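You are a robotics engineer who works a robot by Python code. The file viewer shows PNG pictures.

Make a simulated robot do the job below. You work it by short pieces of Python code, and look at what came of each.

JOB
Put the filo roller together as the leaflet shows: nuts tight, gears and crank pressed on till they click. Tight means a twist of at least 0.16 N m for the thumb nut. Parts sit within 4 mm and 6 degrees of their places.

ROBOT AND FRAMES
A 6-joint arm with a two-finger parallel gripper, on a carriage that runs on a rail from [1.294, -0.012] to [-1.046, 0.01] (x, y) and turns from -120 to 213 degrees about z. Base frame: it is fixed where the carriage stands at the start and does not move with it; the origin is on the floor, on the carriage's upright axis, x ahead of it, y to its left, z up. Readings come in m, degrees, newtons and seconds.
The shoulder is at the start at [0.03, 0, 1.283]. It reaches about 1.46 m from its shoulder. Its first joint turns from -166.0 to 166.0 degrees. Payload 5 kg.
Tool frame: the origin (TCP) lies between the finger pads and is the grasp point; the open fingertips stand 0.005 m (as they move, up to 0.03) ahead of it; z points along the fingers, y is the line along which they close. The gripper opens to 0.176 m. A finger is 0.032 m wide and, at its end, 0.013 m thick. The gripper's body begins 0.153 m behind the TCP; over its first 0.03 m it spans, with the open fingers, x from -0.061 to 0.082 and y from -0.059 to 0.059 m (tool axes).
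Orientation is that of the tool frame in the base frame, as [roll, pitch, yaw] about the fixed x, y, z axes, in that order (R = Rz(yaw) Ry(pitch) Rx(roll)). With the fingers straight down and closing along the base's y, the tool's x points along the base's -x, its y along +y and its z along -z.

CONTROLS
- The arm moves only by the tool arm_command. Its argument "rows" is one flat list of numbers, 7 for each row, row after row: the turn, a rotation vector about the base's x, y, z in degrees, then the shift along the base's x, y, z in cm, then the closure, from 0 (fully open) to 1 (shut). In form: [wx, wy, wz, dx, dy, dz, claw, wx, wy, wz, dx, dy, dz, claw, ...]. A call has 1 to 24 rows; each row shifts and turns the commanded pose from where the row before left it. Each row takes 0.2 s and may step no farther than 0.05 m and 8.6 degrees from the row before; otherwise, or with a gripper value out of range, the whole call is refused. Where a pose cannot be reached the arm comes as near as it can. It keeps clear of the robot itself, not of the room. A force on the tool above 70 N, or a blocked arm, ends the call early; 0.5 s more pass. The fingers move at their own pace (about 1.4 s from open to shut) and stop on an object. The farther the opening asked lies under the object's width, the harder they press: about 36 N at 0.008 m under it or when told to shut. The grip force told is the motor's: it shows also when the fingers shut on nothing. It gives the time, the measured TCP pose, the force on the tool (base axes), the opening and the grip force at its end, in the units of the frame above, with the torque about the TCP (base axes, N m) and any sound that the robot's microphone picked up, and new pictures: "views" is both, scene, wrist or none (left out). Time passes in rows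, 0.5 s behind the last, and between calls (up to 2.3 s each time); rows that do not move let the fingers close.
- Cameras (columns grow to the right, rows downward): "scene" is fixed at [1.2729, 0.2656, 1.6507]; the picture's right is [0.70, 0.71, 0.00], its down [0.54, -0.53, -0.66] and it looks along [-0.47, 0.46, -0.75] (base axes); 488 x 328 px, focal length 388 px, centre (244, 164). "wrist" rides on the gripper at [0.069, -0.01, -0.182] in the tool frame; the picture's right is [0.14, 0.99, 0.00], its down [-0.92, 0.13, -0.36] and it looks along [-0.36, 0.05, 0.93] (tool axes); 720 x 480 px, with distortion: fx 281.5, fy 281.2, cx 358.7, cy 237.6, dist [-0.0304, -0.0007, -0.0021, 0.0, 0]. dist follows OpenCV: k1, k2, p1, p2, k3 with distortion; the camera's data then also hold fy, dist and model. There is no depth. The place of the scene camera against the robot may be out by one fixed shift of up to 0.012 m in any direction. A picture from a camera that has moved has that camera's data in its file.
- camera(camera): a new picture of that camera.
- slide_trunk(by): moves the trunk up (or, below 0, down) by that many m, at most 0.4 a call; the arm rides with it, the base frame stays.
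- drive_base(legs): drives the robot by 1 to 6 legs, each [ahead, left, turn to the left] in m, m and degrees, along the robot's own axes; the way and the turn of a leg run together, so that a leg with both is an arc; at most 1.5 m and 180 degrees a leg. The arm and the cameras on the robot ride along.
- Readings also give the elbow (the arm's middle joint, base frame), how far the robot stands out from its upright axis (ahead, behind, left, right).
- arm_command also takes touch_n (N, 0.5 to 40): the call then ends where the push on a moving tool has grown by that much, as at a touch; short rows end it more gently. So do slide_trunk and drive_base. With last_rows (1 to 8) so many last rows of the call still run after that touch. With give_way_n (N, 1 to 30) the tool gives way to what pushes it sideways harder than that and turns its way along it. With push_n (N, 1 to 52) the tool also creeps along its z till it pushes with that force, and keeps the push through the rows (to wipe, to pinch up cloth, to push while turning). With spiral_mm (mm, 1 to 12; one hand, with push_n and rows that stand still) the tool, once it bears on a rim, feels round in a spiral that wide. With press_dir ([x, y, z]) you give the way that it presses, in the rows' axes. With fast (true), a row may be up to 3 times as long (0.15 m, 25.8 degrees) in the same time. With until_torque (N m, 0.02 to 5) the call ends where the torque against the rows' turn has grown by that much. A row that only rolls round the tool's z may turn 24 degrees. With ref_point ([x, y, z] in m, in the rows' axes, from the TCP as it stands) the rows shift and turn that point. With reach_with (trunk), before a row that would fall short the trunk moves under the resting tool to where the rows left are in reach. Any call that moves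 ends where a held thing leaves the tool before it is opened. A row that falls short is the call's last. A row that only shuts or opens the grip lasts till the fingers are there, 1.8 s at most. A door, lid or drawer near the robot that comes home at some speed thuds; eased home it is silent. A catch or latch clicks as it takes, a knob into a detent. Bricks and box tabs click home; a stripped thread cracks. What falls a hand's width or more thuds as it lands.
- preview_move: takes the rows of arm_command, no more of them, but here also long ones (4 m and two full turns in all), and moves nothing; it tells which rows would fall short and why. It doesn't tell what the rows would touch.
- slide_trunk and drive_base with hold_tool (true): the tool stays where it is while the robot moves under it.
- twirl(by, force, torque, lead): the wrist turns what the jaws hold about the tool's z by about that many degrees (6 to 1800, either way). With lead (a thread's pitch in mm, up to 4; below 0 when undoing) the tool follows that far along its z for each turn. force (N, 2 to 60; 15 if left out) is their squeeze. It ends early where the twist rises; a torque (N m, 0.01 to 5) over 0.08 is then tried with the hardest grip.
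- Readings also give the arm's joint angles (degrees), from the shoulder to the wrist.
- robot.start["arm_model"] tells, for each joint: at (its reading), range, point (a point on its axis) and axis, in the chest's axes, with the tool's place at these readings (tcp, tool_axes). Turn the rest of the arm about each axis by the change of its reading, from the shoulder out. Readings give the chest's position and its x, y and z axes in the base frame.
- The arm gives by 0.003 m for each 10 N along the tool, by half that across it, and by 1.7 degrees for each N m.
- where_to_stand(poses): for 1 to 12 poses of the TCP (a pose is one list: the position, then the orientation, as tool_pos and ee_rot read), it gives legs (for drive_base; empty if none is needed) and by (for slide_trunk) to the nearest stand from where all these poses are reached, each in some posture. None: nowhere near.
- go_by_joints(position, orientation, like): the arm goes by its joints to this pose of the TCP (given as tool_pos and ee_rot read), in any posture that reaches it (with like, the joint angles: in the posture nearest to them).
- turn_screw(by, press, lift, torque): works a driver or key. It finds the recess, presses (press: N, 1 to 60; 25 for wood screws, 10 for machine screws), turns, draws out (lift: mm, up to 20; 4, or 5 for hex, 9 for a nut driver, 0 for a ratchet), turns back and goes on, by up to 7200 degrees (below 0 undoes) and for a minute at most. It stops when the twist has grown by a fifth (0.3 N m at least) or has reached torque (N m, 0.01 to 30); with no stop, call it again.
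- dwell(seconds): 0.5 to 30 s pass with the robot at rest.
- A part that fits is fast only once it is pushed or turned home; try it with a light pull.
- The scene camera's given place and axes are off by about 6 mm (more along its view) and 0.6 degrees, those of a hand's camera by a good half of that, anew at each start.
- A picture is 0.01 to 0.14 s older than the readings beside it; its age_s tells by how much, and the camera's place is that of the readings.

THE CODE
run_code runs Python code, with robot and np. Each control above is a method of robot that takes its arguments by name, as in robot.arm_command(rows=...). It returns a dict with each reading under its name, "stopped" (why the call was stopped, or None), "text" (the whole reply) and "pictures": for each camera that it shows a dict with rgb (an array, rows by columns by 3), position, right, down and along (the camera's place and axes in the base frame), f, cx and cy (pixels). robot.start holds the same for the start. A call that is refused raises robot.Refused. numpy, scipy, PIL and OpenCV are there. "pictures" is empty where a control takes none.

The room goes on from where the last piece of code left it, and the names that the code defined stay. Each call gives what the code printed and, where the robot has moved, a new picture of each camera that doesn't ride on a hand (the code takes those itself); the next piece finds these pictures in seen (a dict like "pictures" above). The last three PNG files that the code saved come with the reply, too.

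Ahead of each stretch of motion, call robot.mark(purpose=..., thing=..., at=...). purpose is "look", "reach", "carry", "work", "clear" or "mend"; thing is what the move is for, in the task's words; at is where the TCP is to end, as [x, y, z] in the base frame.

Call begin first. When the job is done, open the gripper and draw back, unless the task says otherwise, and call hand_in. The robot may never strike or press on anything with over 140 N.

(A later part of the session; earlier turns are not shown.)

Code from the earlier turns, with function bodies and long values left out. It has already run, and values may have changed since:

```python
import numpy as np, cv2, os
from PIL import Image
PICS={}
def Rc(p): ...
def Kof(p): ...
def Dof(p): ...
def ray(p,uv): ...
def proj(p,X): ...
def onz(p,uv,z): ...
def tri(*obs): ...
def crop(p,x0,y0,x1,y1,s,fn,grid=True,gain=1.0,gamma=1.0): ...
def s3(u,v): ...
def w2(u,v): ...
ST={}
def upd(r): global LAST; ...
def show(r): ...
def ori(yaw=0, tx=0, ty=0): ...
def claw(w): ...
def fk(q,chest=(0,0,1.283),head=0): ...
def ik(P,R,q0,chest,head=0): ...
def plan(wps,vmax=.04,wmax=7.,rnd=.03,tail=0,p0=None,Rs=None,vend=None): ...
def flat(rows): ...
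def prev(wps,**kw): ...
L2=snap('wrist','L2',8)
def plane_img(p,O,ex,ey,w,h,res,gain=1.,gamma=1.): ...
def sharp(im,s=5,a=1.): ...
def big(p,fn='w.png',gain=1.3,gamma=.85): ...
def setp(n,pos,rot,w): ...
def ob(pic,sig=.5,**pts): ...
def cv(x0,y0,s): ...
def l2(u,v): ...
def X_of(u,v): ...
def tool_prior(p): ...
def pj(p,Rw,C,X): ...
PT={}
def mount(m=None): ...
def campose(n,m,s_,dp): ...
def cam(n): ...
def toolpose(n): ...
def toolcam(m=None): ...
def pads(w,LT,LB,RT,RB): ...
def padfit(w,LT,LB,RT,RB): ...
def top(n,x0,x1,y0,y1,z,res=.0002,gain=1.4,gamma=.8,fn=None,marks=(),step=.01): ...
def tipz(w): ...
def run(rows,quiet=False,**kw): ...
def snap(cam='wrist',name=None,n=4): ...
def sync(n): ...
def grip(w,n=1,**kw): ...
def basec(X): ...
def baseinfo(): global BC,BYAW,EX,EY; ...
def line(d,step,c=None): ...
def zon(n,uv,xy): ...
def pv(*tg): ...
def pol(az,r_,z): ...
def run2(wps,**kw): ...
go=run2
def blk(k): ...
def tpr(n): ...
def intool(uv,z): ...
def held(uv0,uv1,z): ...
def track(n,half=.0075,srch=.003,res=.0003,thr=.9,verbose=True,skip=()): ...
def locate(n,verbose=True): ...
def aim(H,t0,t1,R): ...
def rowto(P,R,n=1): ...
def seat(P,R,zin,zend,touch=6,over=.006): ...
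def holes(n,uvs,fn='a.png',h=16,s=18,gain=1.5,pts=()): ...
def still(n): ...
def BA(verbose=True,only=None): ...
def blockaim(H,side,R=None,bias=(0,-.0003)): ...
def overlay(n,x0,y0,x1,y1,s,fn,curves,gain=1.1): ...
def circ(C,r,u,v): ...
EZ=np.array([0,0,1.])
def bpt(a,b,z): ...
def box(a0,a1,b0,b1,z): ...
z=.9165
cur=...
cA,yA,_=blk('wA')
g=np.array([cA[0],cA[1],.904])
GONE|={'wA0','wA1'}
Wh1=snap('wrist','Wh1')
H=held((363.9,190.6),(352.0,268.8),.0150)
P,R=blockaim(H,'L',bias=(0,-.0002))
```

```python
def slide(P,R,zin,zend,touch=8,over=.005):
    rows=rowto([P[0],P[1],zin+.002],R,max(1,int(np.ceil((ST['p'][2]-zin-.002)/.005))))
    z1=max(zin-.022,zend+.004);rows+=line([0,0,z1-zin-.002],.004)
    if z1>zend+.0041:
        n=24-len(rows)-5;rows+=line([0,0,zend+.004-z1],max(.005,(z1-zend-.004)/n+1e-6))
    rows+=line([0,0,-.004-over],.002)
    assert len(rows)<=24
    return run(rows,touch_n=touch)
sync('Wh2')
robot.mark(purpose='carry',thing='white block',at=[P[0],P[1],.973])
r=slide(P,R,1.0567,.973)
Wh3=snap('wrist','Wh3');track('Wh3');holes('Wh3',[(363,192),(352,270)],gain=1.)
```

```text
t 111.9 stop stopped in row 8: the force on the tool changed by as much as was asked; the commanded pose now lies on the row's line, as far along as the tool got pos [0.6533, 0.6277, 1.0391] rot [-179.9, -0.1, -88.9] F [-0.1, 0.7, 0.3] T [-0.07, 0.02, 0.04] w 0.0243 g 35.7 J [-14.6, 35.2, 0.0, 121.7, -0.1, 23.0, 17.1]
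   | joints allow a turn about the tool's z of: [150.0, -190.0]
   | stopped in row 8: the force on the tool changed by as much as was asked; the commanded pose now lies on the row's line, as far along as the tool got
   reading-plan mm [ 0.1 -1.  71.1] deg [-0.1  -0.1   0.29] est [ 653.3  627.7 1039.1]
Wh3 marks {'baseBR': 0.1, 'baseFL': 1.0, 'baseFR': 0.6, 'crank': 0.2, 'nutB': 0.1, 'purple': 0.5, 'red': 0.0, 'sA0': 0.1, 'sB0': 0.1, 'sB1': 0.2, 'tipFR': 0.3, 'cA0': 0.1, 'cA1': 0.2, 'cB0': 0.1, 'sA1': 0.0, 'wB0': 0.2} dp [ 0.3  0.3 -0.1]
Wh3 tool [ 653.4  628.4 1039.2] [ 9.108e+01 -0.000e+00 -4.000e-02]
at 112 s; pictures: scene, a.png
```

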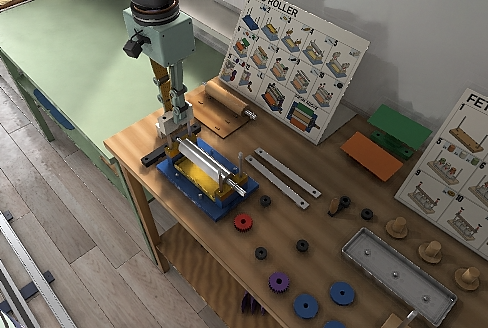

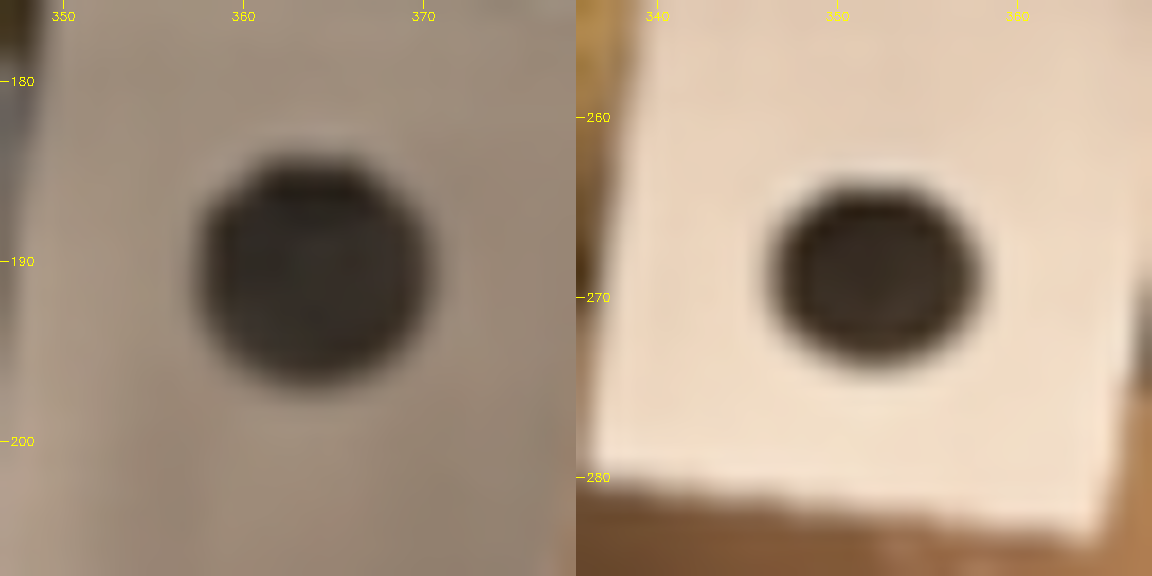

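```python
r=run(still(3),push_n=12,spiral_mm=1.5)
Wh4=snap('wrist','Wh4');track('Wh4');big(Wh4,gain=1.)
S7=snap('scene','S7',6);crop(S7,145,100,235,185,12,'b.png',True,1.,.9)
```

```text
t 118.5 stop stopped in row 3: it sank and bears again, or is held from two sides; the commanded pose is now the measured one pos [0.6552, 0.6284, 0.9745] rot [179.3, 1.0, -89.0] F [0.1, -0.2, -0.7] T [0.0, 0.05, -0.01] w 0.0243 g 35.5 J [-14.4, 40.6, 0.0, 123.3, 1.5, 14.9, 15.6]
   | mean force: [0.34, 0.11, 1.98]
   | joints allow a turn about the tool's z of: [150.0, -190.0]
   | the tool went since the first touch: [0.0001, 0.0007, -0.0642]
   | stopped in row 3: it sank and bears again, or is held from two sides; the commanded pose is now the measured one
   reading-plan mm [  1.9   0.7 -64.6] deg [ 1.09  0.82 -0.09] est [655.2 628.4 974.5]
Wh4 marks {'baseBR': 0.4, 'baseFL': 0.4, 'baseFR': 0.2, 'crank': 0.1, 'red': 0.3, 'sA0': 0.0, 'sB0': 0.4, 'sB1': 0.2, 'tipFR': 0.1, 'cA0': 0.2, 'cA1': 0.2, 'wB0': 0.2} dp [-0.5  0.3  0. ]
Wh4 tool [654.  629.2 974.7] [90.91  1.01  0.74]
at 119 s; pictures: scene, w.png, b.png
```

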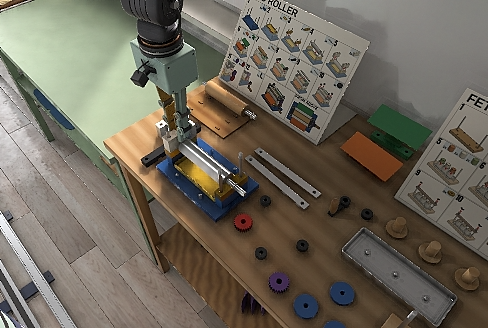

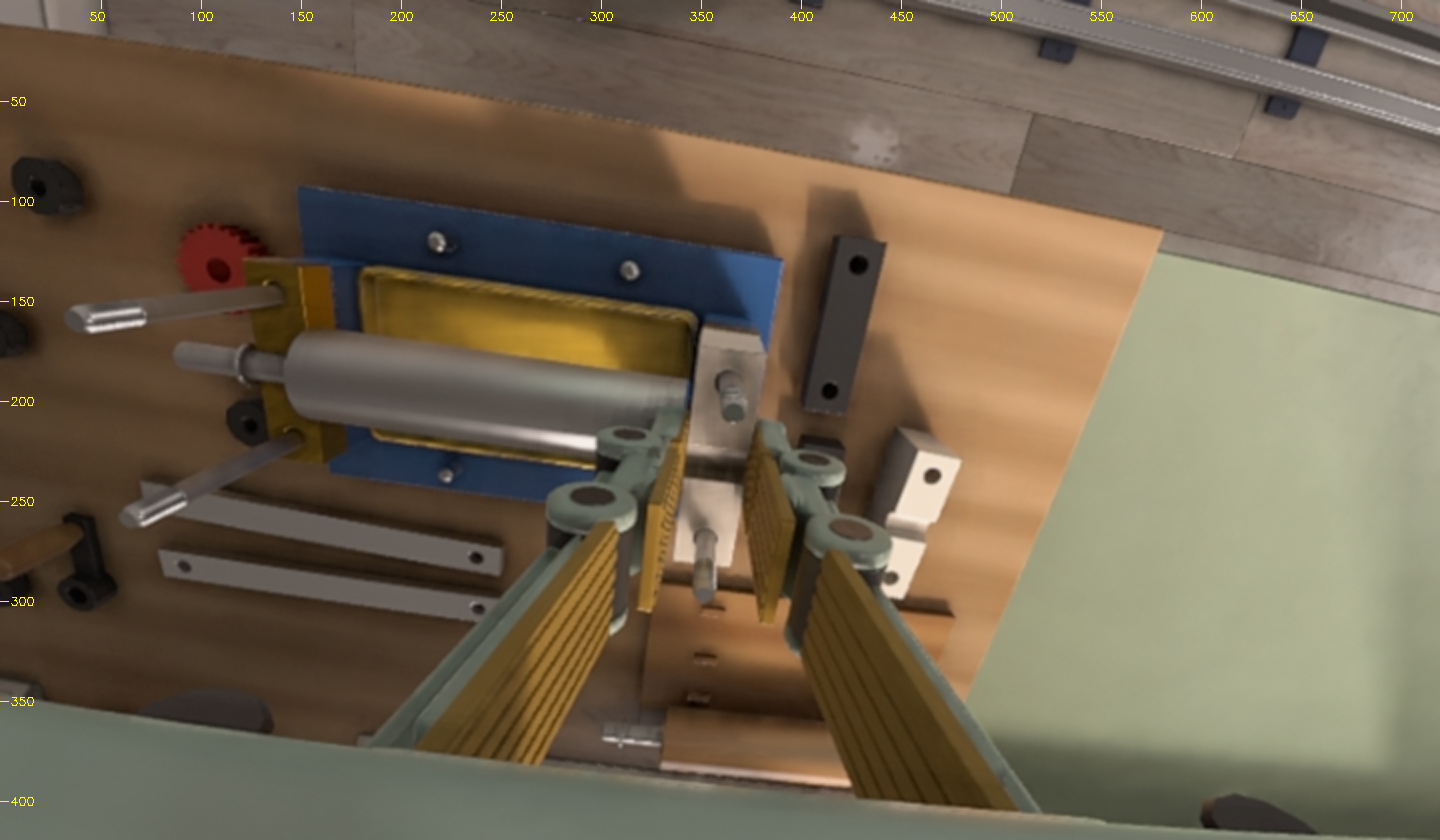

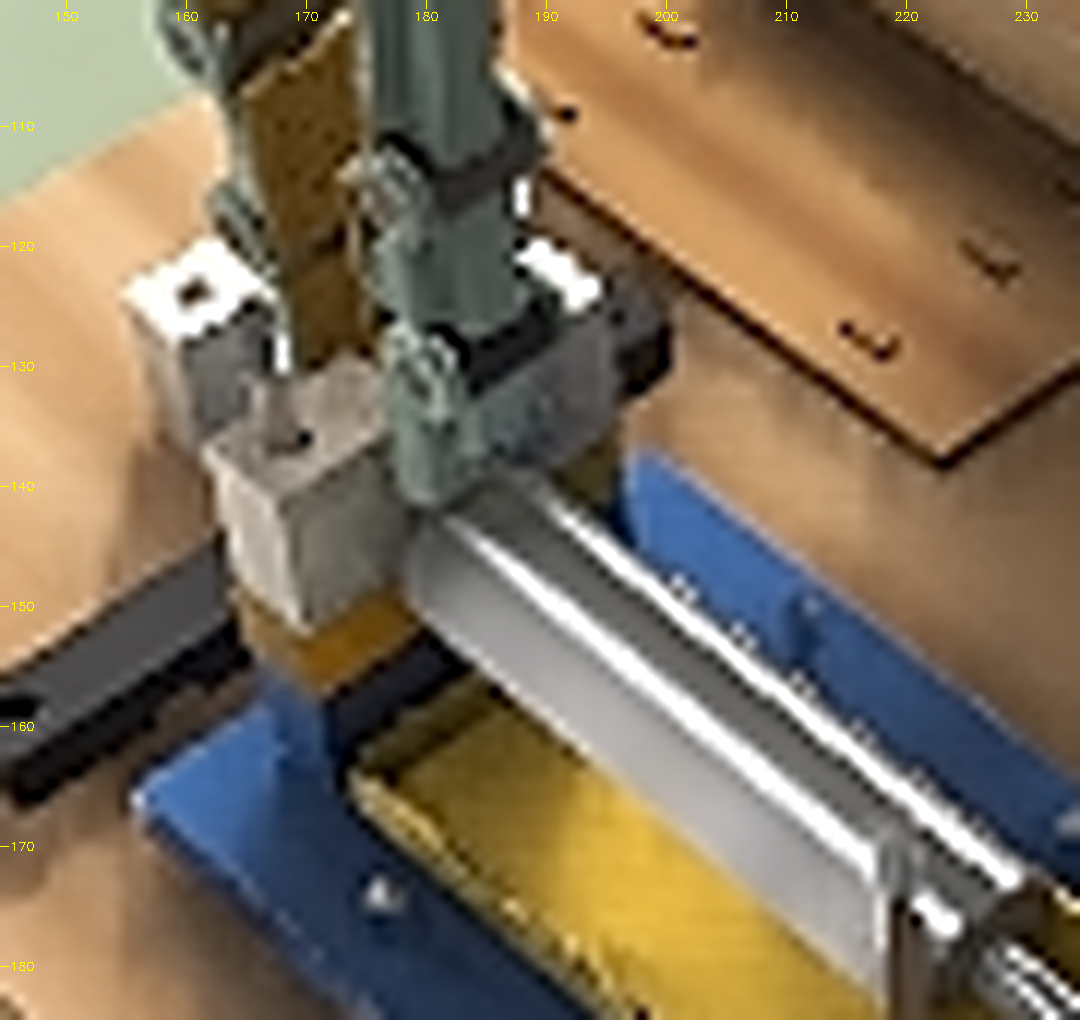

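```python
cB,yB,_=blk('wB');print(cB,yB)
sync('Wh4')
robot.mark(purpose='clear',thing='white block',at=[.654,.629,1.01])
grip(.033,quiet=True)
g=np.array([cB[0],cB[1],.904])
robot.mark(purpose='reach',thing='white block',at=list(g))
r=go([([.6535,.629,1.02],ori(90.4),None),([.59,.629,1.02],None,None),(g+[0,0,.075],ori(yB),None),(g,None,None)],vmax=.035,rnd=.022,vend=.15)
r=grip(.012)
GONE|={'wB0','wB1'}
Wh5=snap('wrist','Wh5');track('Wh5');big(Wh5,gain=1.);holes('Wh5',[(363,192),(352,270)],gain=1.)
```

```text
[0.5392726  0.67755903 0.88945554] 85.73889514815461
t 122.2 stop None pos [0.5383, 0.6794, 0.9046] rot [-180.0, 0.1, -94.1] F [0.5, 0.1, 1.2] T [0.02, 0.04, -0.01] w 0.0336 g 0.1 J [-22.1, 50.1, 0.0, 110.5, -0.2, 19.3, 29.9]
   | joints allow a turn about the tool's z of: [140.0, -200.0]
   reading-plan mm [-1.   1.8  0.6] deg [ 0.1  -0.01  0.16] est [539.  678.  904.2]
t 122.9 stop None pos [0.5383, 0.6794, 0.9046] rot [-180.0, 0.1, -94.1] F [-0.2, -0.5, -0.3] T [0.0, 0.0, 0.03] w 0.0241 g 35.4 J [-22.1, 50.0, 0.0, 110.6, -0.1, 19.3, 29.8]
   | mean force: [-0.04, 0.02, 0.29]
   | joints allow a turn about the tool's z of: [140.0, -200.0]
   reading-plan mm [-0.7  1.4  0.4] deg [ 0.07 -0.01  0.12] est [538.8 678.4 904.3]
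Wh5 marks {'baseBL': 0.2, 'sA0': 0.7, 'sB0': 0.4, 'cA0': 0.7, 'cA1': 0.4, 'cB0': 0.3} dp [-0.2 -0.3 -0.2]
Wh5 tool [538.4 677.9 903.8] [8.586e+01 1.100e-01 5.000e-02]
at 123 s; pictures: scene, w.png, a.png
```

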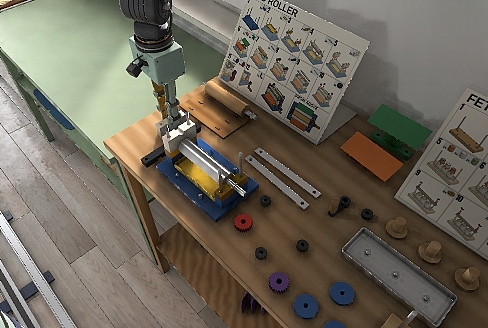

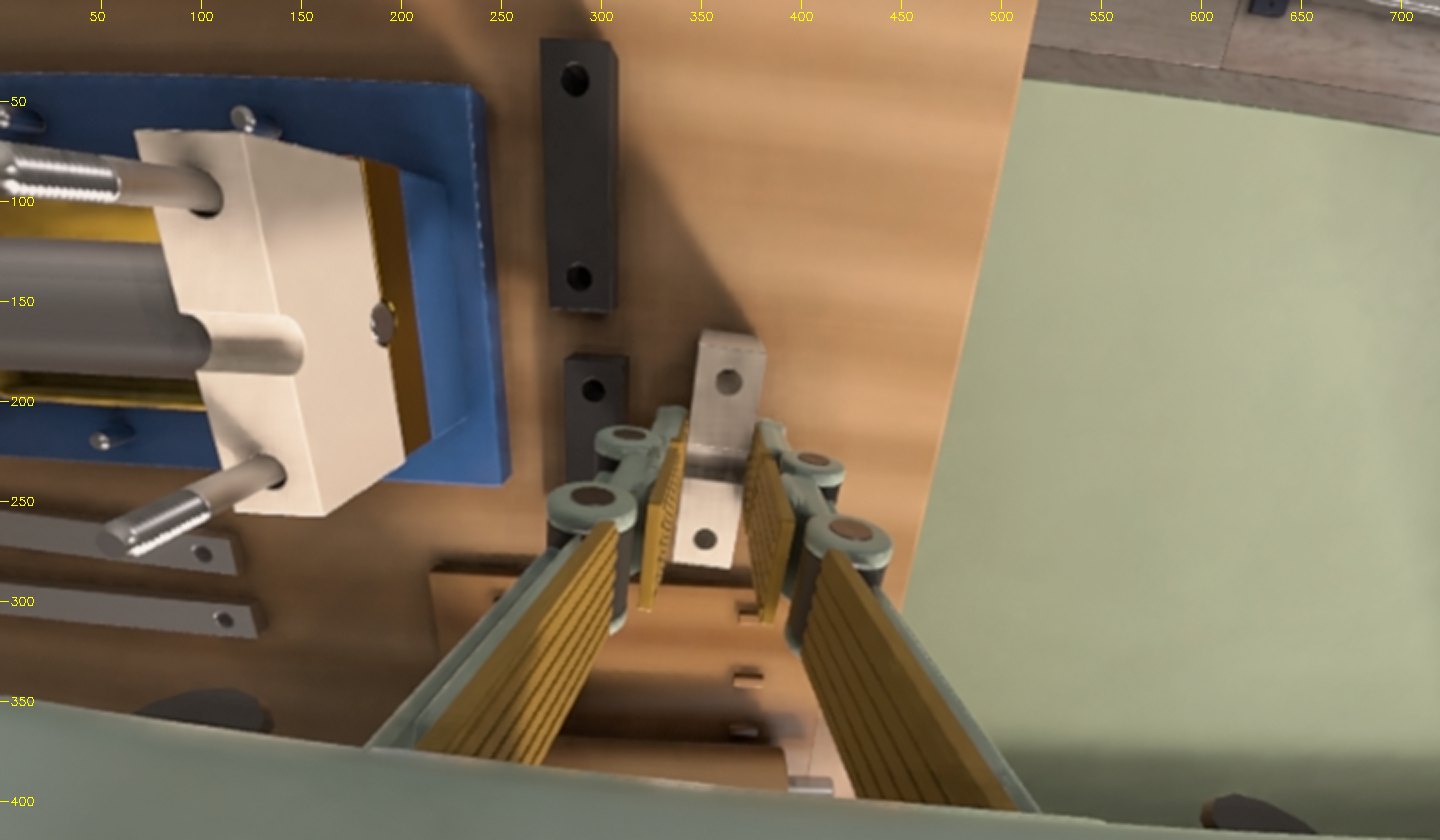

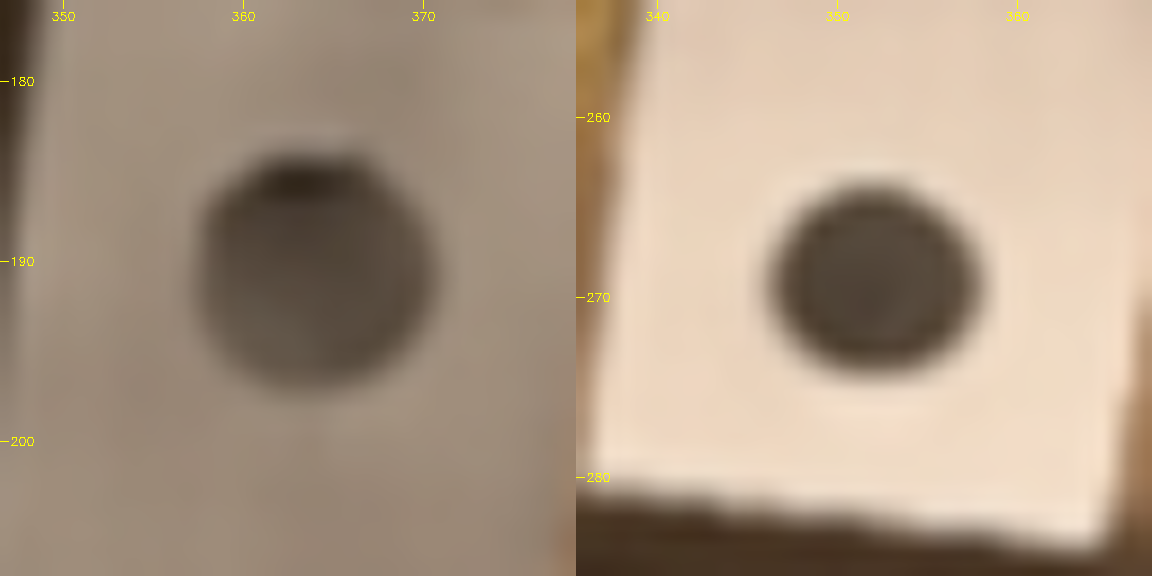

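```python
H=held((363.9,190.8),(352.05,269.2),.0145)
P,R=blockaim(H,'R',bias=(0,.00035));P[2]=1.064;R=ori(90.5);print(P)
sync('Wh5')
robot.mark(purpose='carry',thing='white block',at=list(P))
r=go([([.539,.679,.99],None,None),([.60,.675,1.09],ori(88),None),([P[0]-.01,P[1],1.085],R,None),(P,None,None)],vmax=.04,rnd=.04,vend=.2)
Wh6=snap('wrist','Wh6');track('Wh6');big(Wh6,gain=1.)
```

```text
held holes [32.   0.1 14.5] [-31.9  -0.2  14.5] len 63.9 ang 0.25
[0.84376999 0.63046565 1.064     ]
t 126.4 stop None pos [0.8433, 0.6311, 1.0651] rot [-179.8, -0.1, -89.4] F [0.2, -0.9, -1.7] T [0.02, -0.02, 0.0] w 0.0241 g 35.7 J [2.7, 31.8, 0.0, 124.6, -0.5, 23.7, 0.8]
   | joints allow a turn about the tool's z of: [170.0, -170.0]
   reading-plan mm [-0.5  0.6  1.1] deg [-0.1 -0.2  0.1] est [ 843.7  630.6 1064.3]
Wh6 marks {'baseFR': 1.0, 'crank': 0.3, 'nutB': 0.5, 'purple': 0.7, 'red': 0.5, 'sB1': 0.5, 'cA0': 0.2, 'cB1': 0.2, 'sA1': 0.2} dp [0.7 0.3 0.3]
Wh6 tool [ 843.9  631.8 1065. ] [ 9.056e+01 -4.000e-02 -1.400e-01]
at 126 s; pictures: scene, w.png
```

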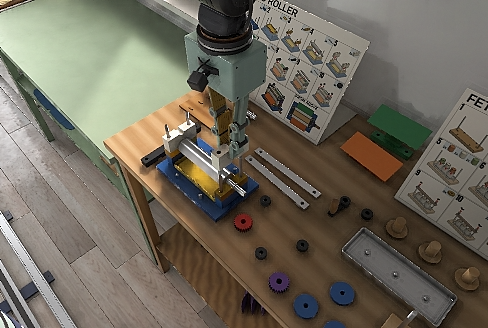

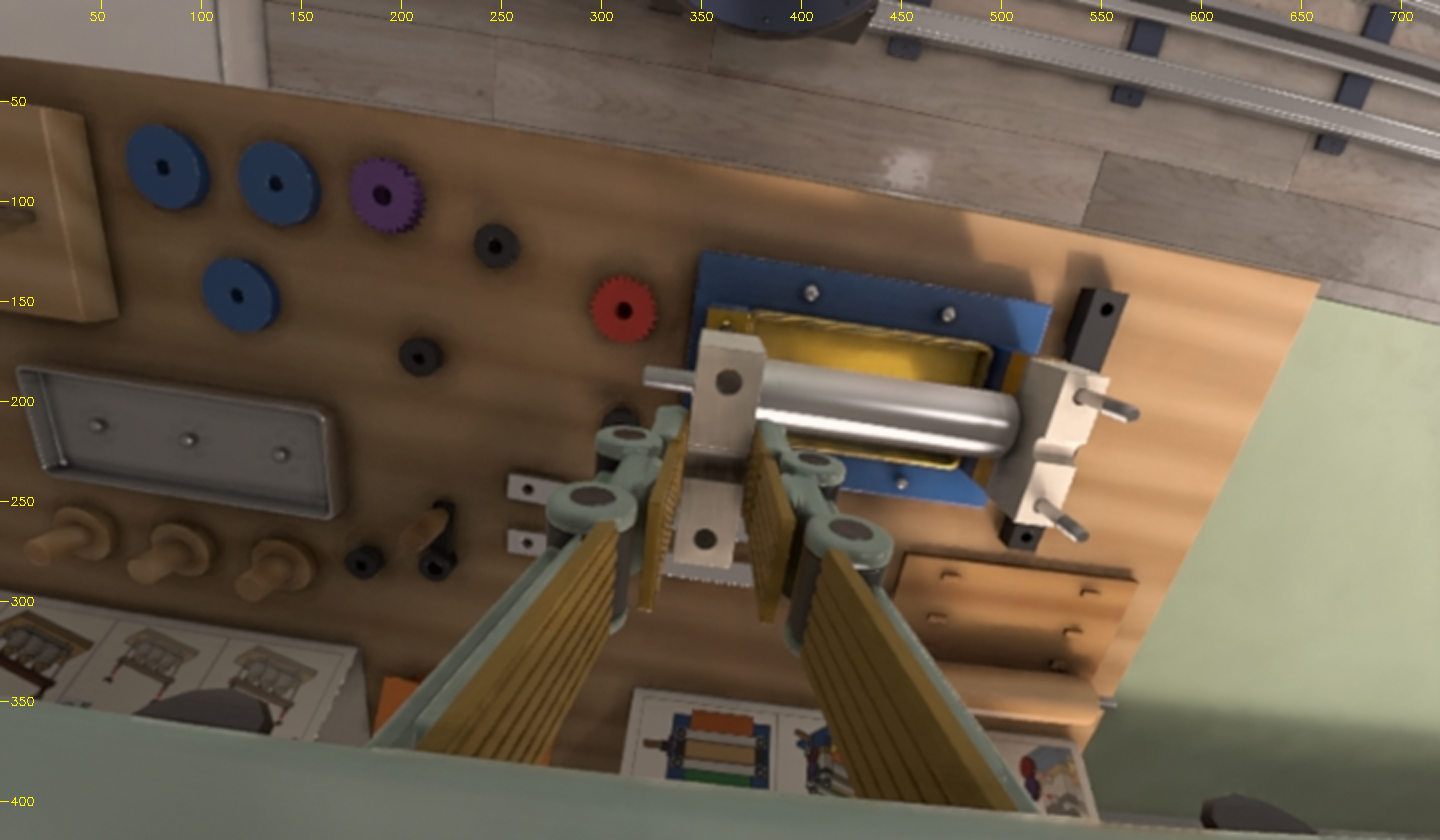

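```python
sync('Wh6')
robot.mark(purpose='carry',thing='white block',at=[P[0],P[1],.974])
r=slide(P,R,1.0567,.9735)
Wh7=snap('wrist','Wh7');track('Wh7');big(Wh7,gain=1.1)
```

```text
t 128.6 stop stopped in row 9: the force on the tool changed by as much as was asked; the commanded pose now lies on the row's line, as far along as the tool got pos [0.8439, 0.6309, 1.0386] rot [179.9, 0.2, -89.4] F [0.3, 0.1, 1.4] T [0.02, -0.01, 0.0] w 0.0241 g 35.3 J [2.8, 34.0, 0.0, 125.7, 0.4, 20.3, -0.2]
   | joints allow a turn about the tool's z of: [170.0, -170.0]
   | stopped in row 9: the force on the tool changed by as much as was asked; the commanded pose now lies on the row's line, as far along as the tool got
   reading-plan mm [ 0.1  0.4 70.1] deg [0.2 0.1 0.1] est [ 843.9  630.9 1038.6]
Wh7 marks {'crank': 0.2, 'nutB': 0.2, 'purple': 0.2, 'red': 0.1, 'sB1': 0.1, 'cA0': 0.1, 'sA1': 0.2} dp [-0.3 -0.2  0. ]
Wh7 tool [ 843.4  629.8 1038.4] [90.56  0.12  0.17]
at 129 s; pictures: scene, w.png
```

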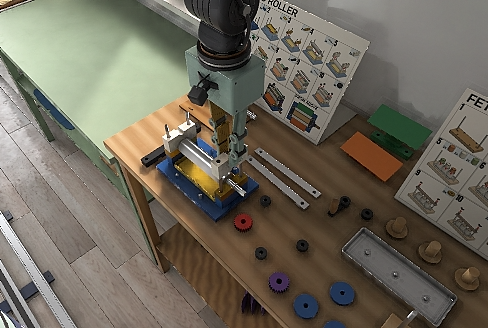

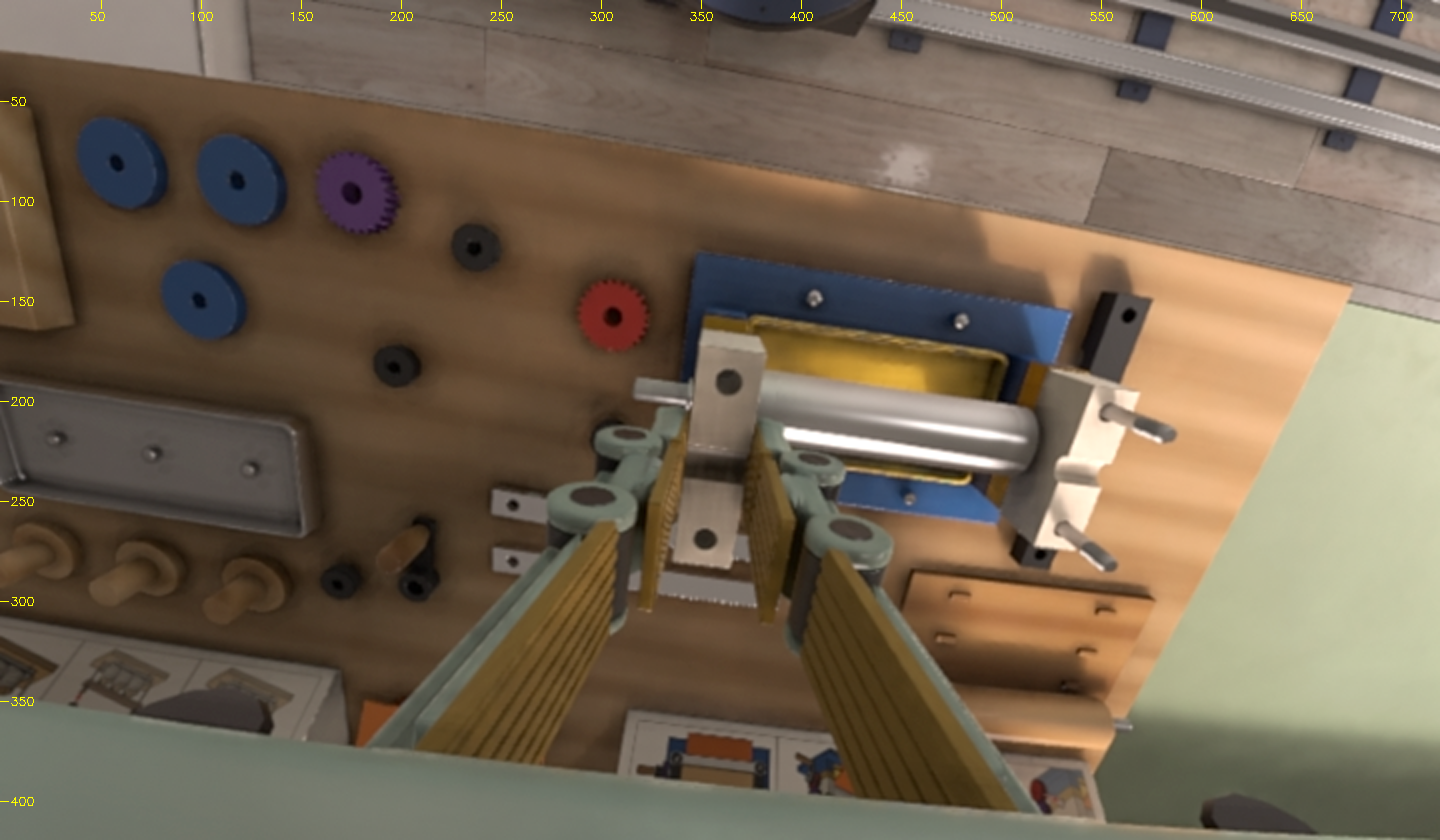

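```python
r=run(still(3),push_n=12,spiral_mm=1.5)
Wh8=snap('wrist','Wh8');track('Wh8');big(Wh8,gain=1.1)
S8=snap('scene','S8',6);crop(S8,185,130,275,215,12,'b.png',True,1.,.9)
```

```text
t 135.7 stop stopped in row 3: it sank and bears again, or is held from two sides; the commanded pose is now the measured one pos [0.843, 0.6295, 0.9745] rot [-179.9, -0.2, -89.9] F [-0.7, -0.2, -1.3] T [-0.03, 0.01, 0.0] w 0.0241 g 35.2 J [2.6, 39.9, 0.0, 126.1, -0.5, 14.2, 1.2]
   | mean force: [0.3, 0.35, 2.36]
   | joints allow a turn about the tool's z of: [170.0, -170.0]
   | the tool went since the first touch: [0.0001, 0.0007, -0.0645]
   | stopped in row 3: it sank and bears again, or is held from two sides; the commanded pose is now the measured one
   reading-plan mm [ -0.9  -1.4 -64.1] deg [-0.4 -0.2 -0.5] est [843.  629.5 974.5]
Wh8 marks {'crank': 0.3, 'nutB': 0.2, 'purple': 0.2, 'red': 0.2, 'sB0': 0.5, 'cA0': 0.4, 'sA1': 0.1} dp [ 0.2  0.2 -0.1]
Wh8 tool [843.3 630.2 973.9] [ 9.009e+01 -2.000e-01 -7.000e-02]
at 136 s; pictures: scene, w.png, b.png
```

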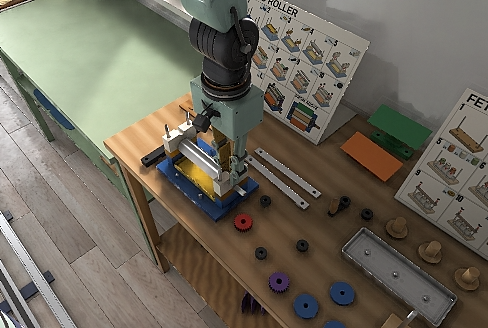

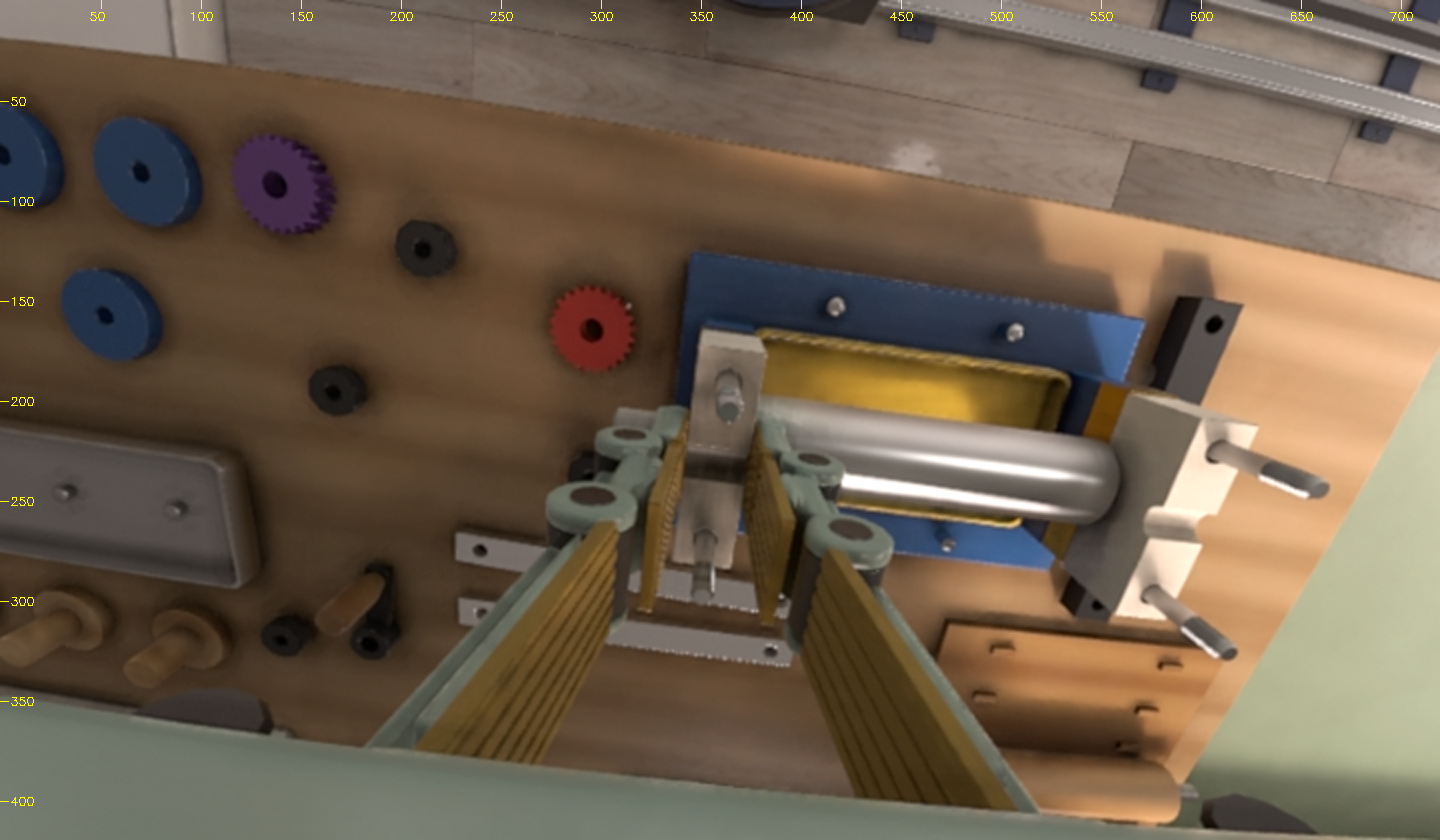

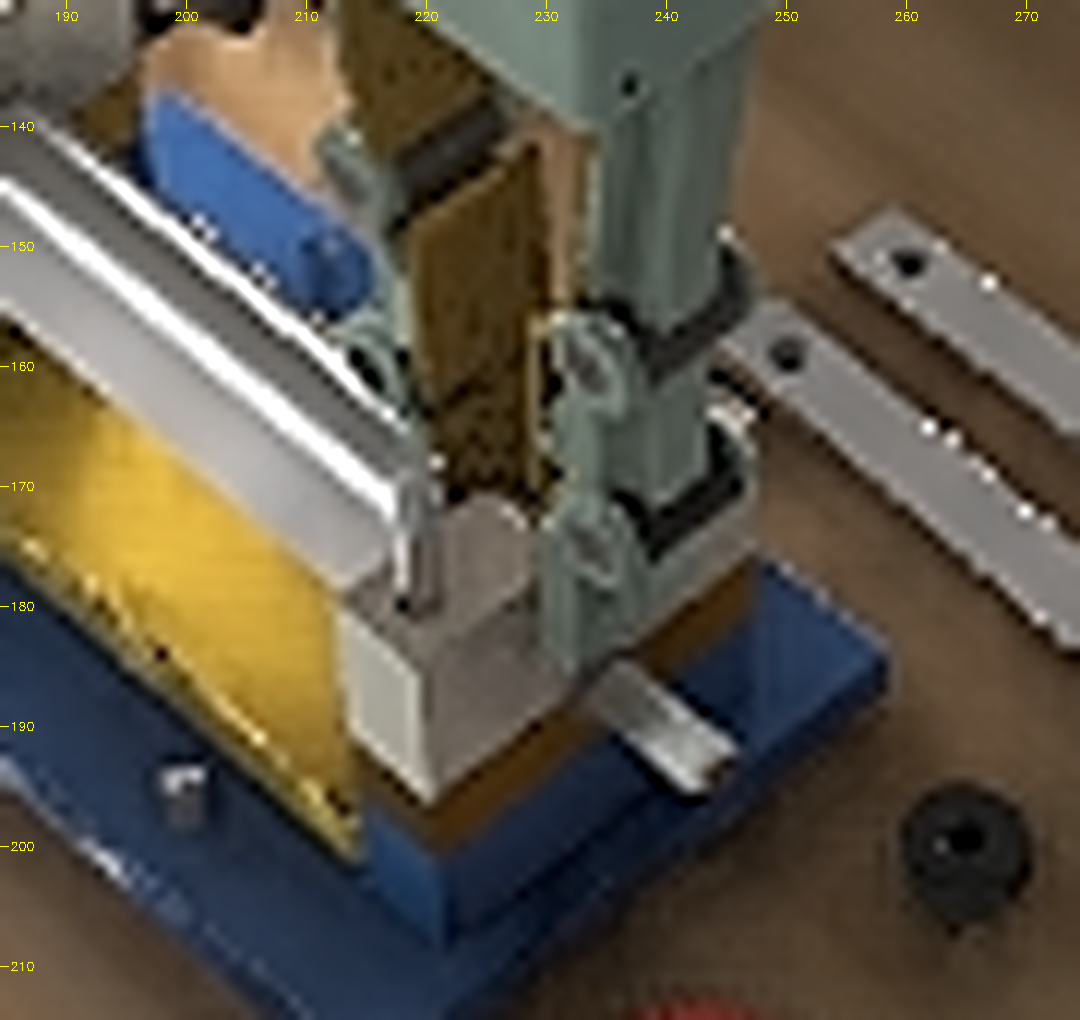

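```python
def crops(lst,fn,gain=1.8,gamma=.75,cols=None):
    ims=[]
    for n,x0,y0,x1,y1,s in lst:
        crop(PICS[n],x0,y0,x1,y1,s,'tmp.png',True,gain,gamma);ims.append(np.array(Image.open('tmp.png')))
    os.remove('tmp.png');h=max(i.shape[0] for i in ims)
    Image.fromarray(np.hstack([np.pad(i,((0,h-i.shape[0]),(0,0),(0,0))) for i in ims])).save(fn)
crops([('L2',210,235,370,375,5),('T1',375,245,590,410,4)],'a.png')
crops([('T2',400,295,715,425,3),('R3',520,355,650,420,5)],'b.png')
crops([('S8',330,95,440,190,10)],'c.png')
```

```text
at 136 s; pictures: a.png, b.png, c.png
```

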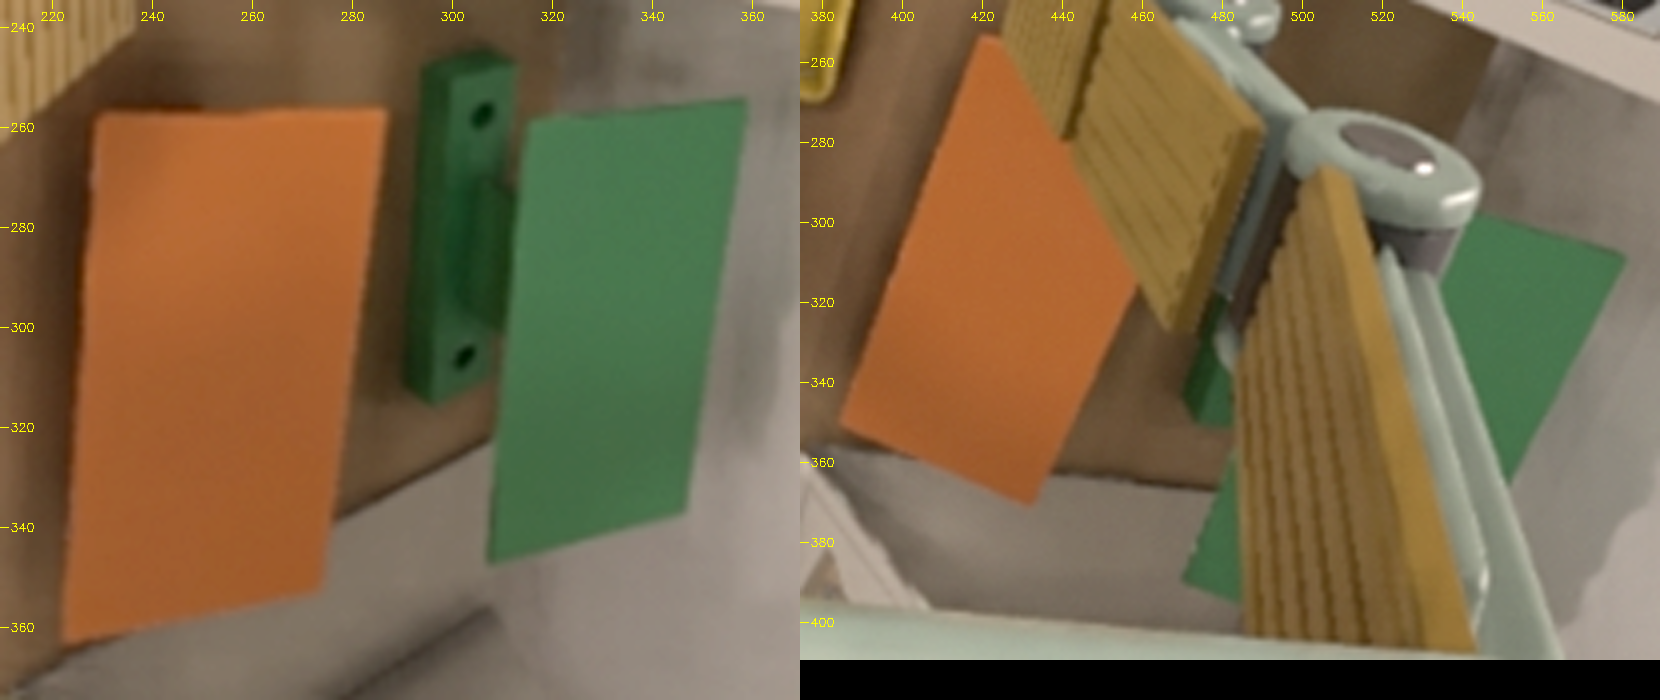

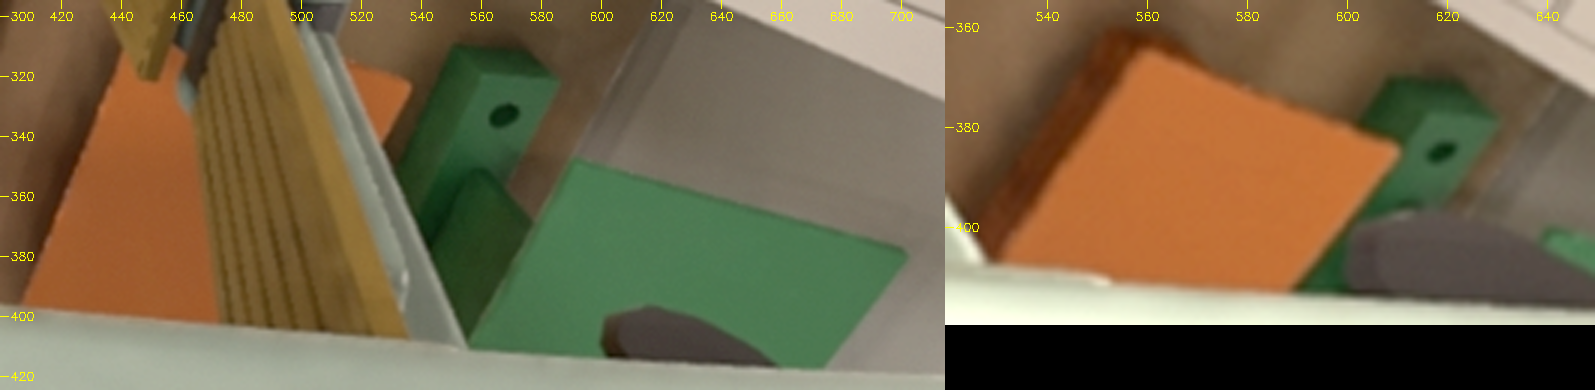

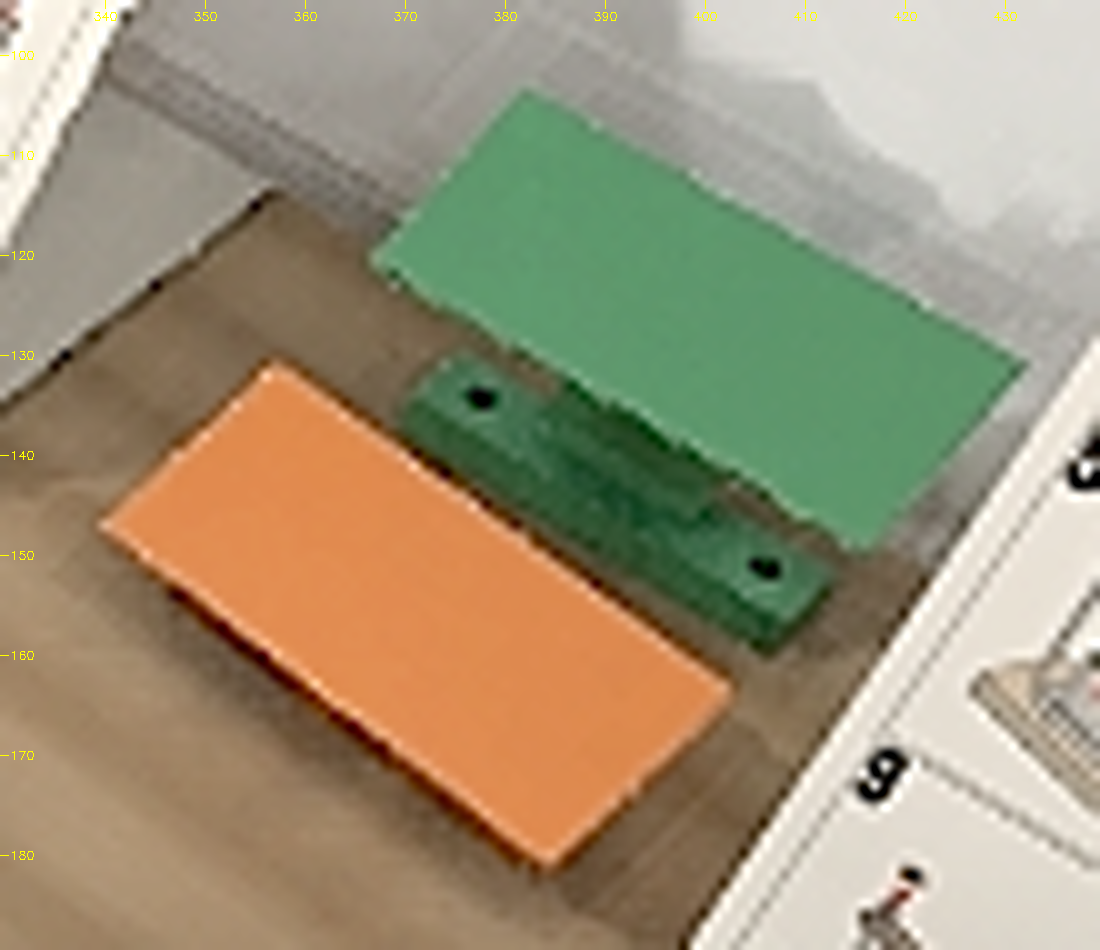

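```python
a=cv(210,235,5);b=cv(375-800/4,245,4);c=cv(400,295,3);d=cv(520-945/5,355,5);s=cv(330,95,10)
ob('L2',.7,oFL=a(96,113),oBL=a(388,108),oFR=a(62,644),oBR=a(322,589),gFL=a(529,122),gBL=a(748,98),gFR=a(488,565),gBR=a(686,511),gH0=a(482,114),gH1=a(464,357),gfFL=a(452,68),gfBL=a(518,64),gfFR=a(435,406))
ob('T1',.7,oFL=b(980,33),oFR=b(840,422),oBR=b(1033,506),gBL=b(1628,258),gFR=b(1183,578))
ob('T2',.7,oBL=c(413,82),gFL=c(575,158),gBL=c(908,252),gH0=c(504,115),gfFL=c(476,73),gfBL=c(561,78))
ob('R3',.7,oFL=d(1143,45),oBL=d(1403,148),gH0=d(1441,151),gfBL=d(1500,122))
ob('S8',.7,oFL=s(98,524),oBL=s(275,360),oBR=s(735,688),oFR=s(545,868),gFL=s(367,259),gBL=s(527,87),gBR=s(1030,365),gFR=s(858,555),gH0=s(481,398),gH1=s(764,567),gfFR=s(775,632),gfBL=s(460,350))
BA()
for k in sorted(PT):
    if k[0] in 'og': print(k,(PT[k]*1e3).round(1))
for n,uv in(('R3',d(1110,30)),('R3',d(1168,33)),('S8',s(168,590)),('S8',s(520,868))): print(onz(cam(n),uv,.8485),onz(cam(n),uv,.864))
```

```text
mount mm [ 4.5  1.4 -4.6] deg [ 0.24 -0.02  0.07]
L2 [('gfFL', 2.8)]
S0 [('tipFL', 1.5)]
S8 [('gfFR', 1.4)]
W0 [('footFL', 1.3)]
gBL [ 949.2 1102.2  941.1]
gBR [1098.9 1101.4  941.2]
gFL [ 947.5 1037.6  918.2]
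gFR [1096.3 1036.1  918.8]
gH0 [ 977.8 1071.3  863.1]
gH1 [1068.1 1070.5  863.4]
gfBL [ 962.9 1083.5  863.6]
gfFL [ 969.9 1066.8  852.1]
gfFR [1081.5 1057.5  863.4]
oBL [ 943.3 1007.2  898.8]
oBR [1093.2  992.1  898.2]
oFL [937.4 943.8 875.2]
oFR [1086.4  927.6  876.9]
[0.95590919 0.95954055 0.8485    ] [0.94250536 0.94329662 0.864     ]
[0.95486526 0.97828447 0.8485    ] [0.94151165 0.96113893 0.864     ]
[0.95330591 0.96174992 0.8485    ] [0.95935   0.9482366 0.864    ]
[1.07508798 0.94751539 0.8485    ] [1.07877665 0.93427739 0.864     ]
at 136 s; pictures: none, as the robot has not moved
```

```python
b=cv(375-800/4,245,4);a=cv(210,235,5)
print('leaf2 side bottom',[ (onz(cam(n),uv,.8485)*1e3).round(1) for n,uv in(('T1',b(830,447)),('T1',b(1050,473)),('T1',b(1215,490)),('L2',a(10,688)),('L2',a(340,518)),('L2',a(490,441)),('S0',s3(1183,594)))])
print('leaf1 side',[ (onz(cam(n),uv,.8485)*1e3).round(1) for n,uv in(('S8',s(275,190)),('S8',s(2,410)),('S8',s(110,75)))])
print('wall foot',[ (onz(cam(n),uv,.8485)*1e3).round(1) for n,uv in(('T2',c(640,30)),('T2',c(585,125)))])
big(L2,'a.png',gain=1.8)
# leaflet plane from its features
LF=np.array([PT[k] for k in PT if k.startswith('lf')]);c0=LF.mean(0);u_,s_,vt=np.linalg.svd(LF-c0);nrm=vt[2]*np.sign(vt[2][2]);print(c0,nrm)
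lx=np.array([1.,0,0]);lx-=nrm*nrm[0];lx/=np.linalg.norm(lx);ly=np.cross(lx,nrm);ly*=-np.sign(ly[2])
o,dd=ray(cam('T2'),(535,110));X=o+dd*np.dot(c0-o,nrm)/np.dot(dd,nrm)
Image.fromarray(plane_img(cam('T2'),X-lx*.07-ly*.05,lx,ly,.15,.1,.0001,1.5,.9)).save('b.png')
```

```text
leaf2 side bottom [array([1124.3,  933.2,  848.5]), array([1125.5, 1018.5,  848.5]), array([1125.7, 1084.1,  848.5]), array([1123.3,  924.2,  848.5]), array([1125.2, 1033.5,  848.5]), array([1126.8, 1098.9,  848.5]), array([1125.7,  925.2,  848.5])]
leaf1 side [array([ 879.4, 1118.1,  848.5]), array([878.5, 984.6, 848.5]), array([ 812.6, 1125.3,  848.5])]
wall foot [array([ 952. , 1118.3,  848.5]), array([ 990.4, 1116.6,  848.5])]
[0.71745722 0.9928605  0.96823757] [-0.0122595  -0.86235296  0.50615915]
at 136 s; pictures: a.png, b.png
```

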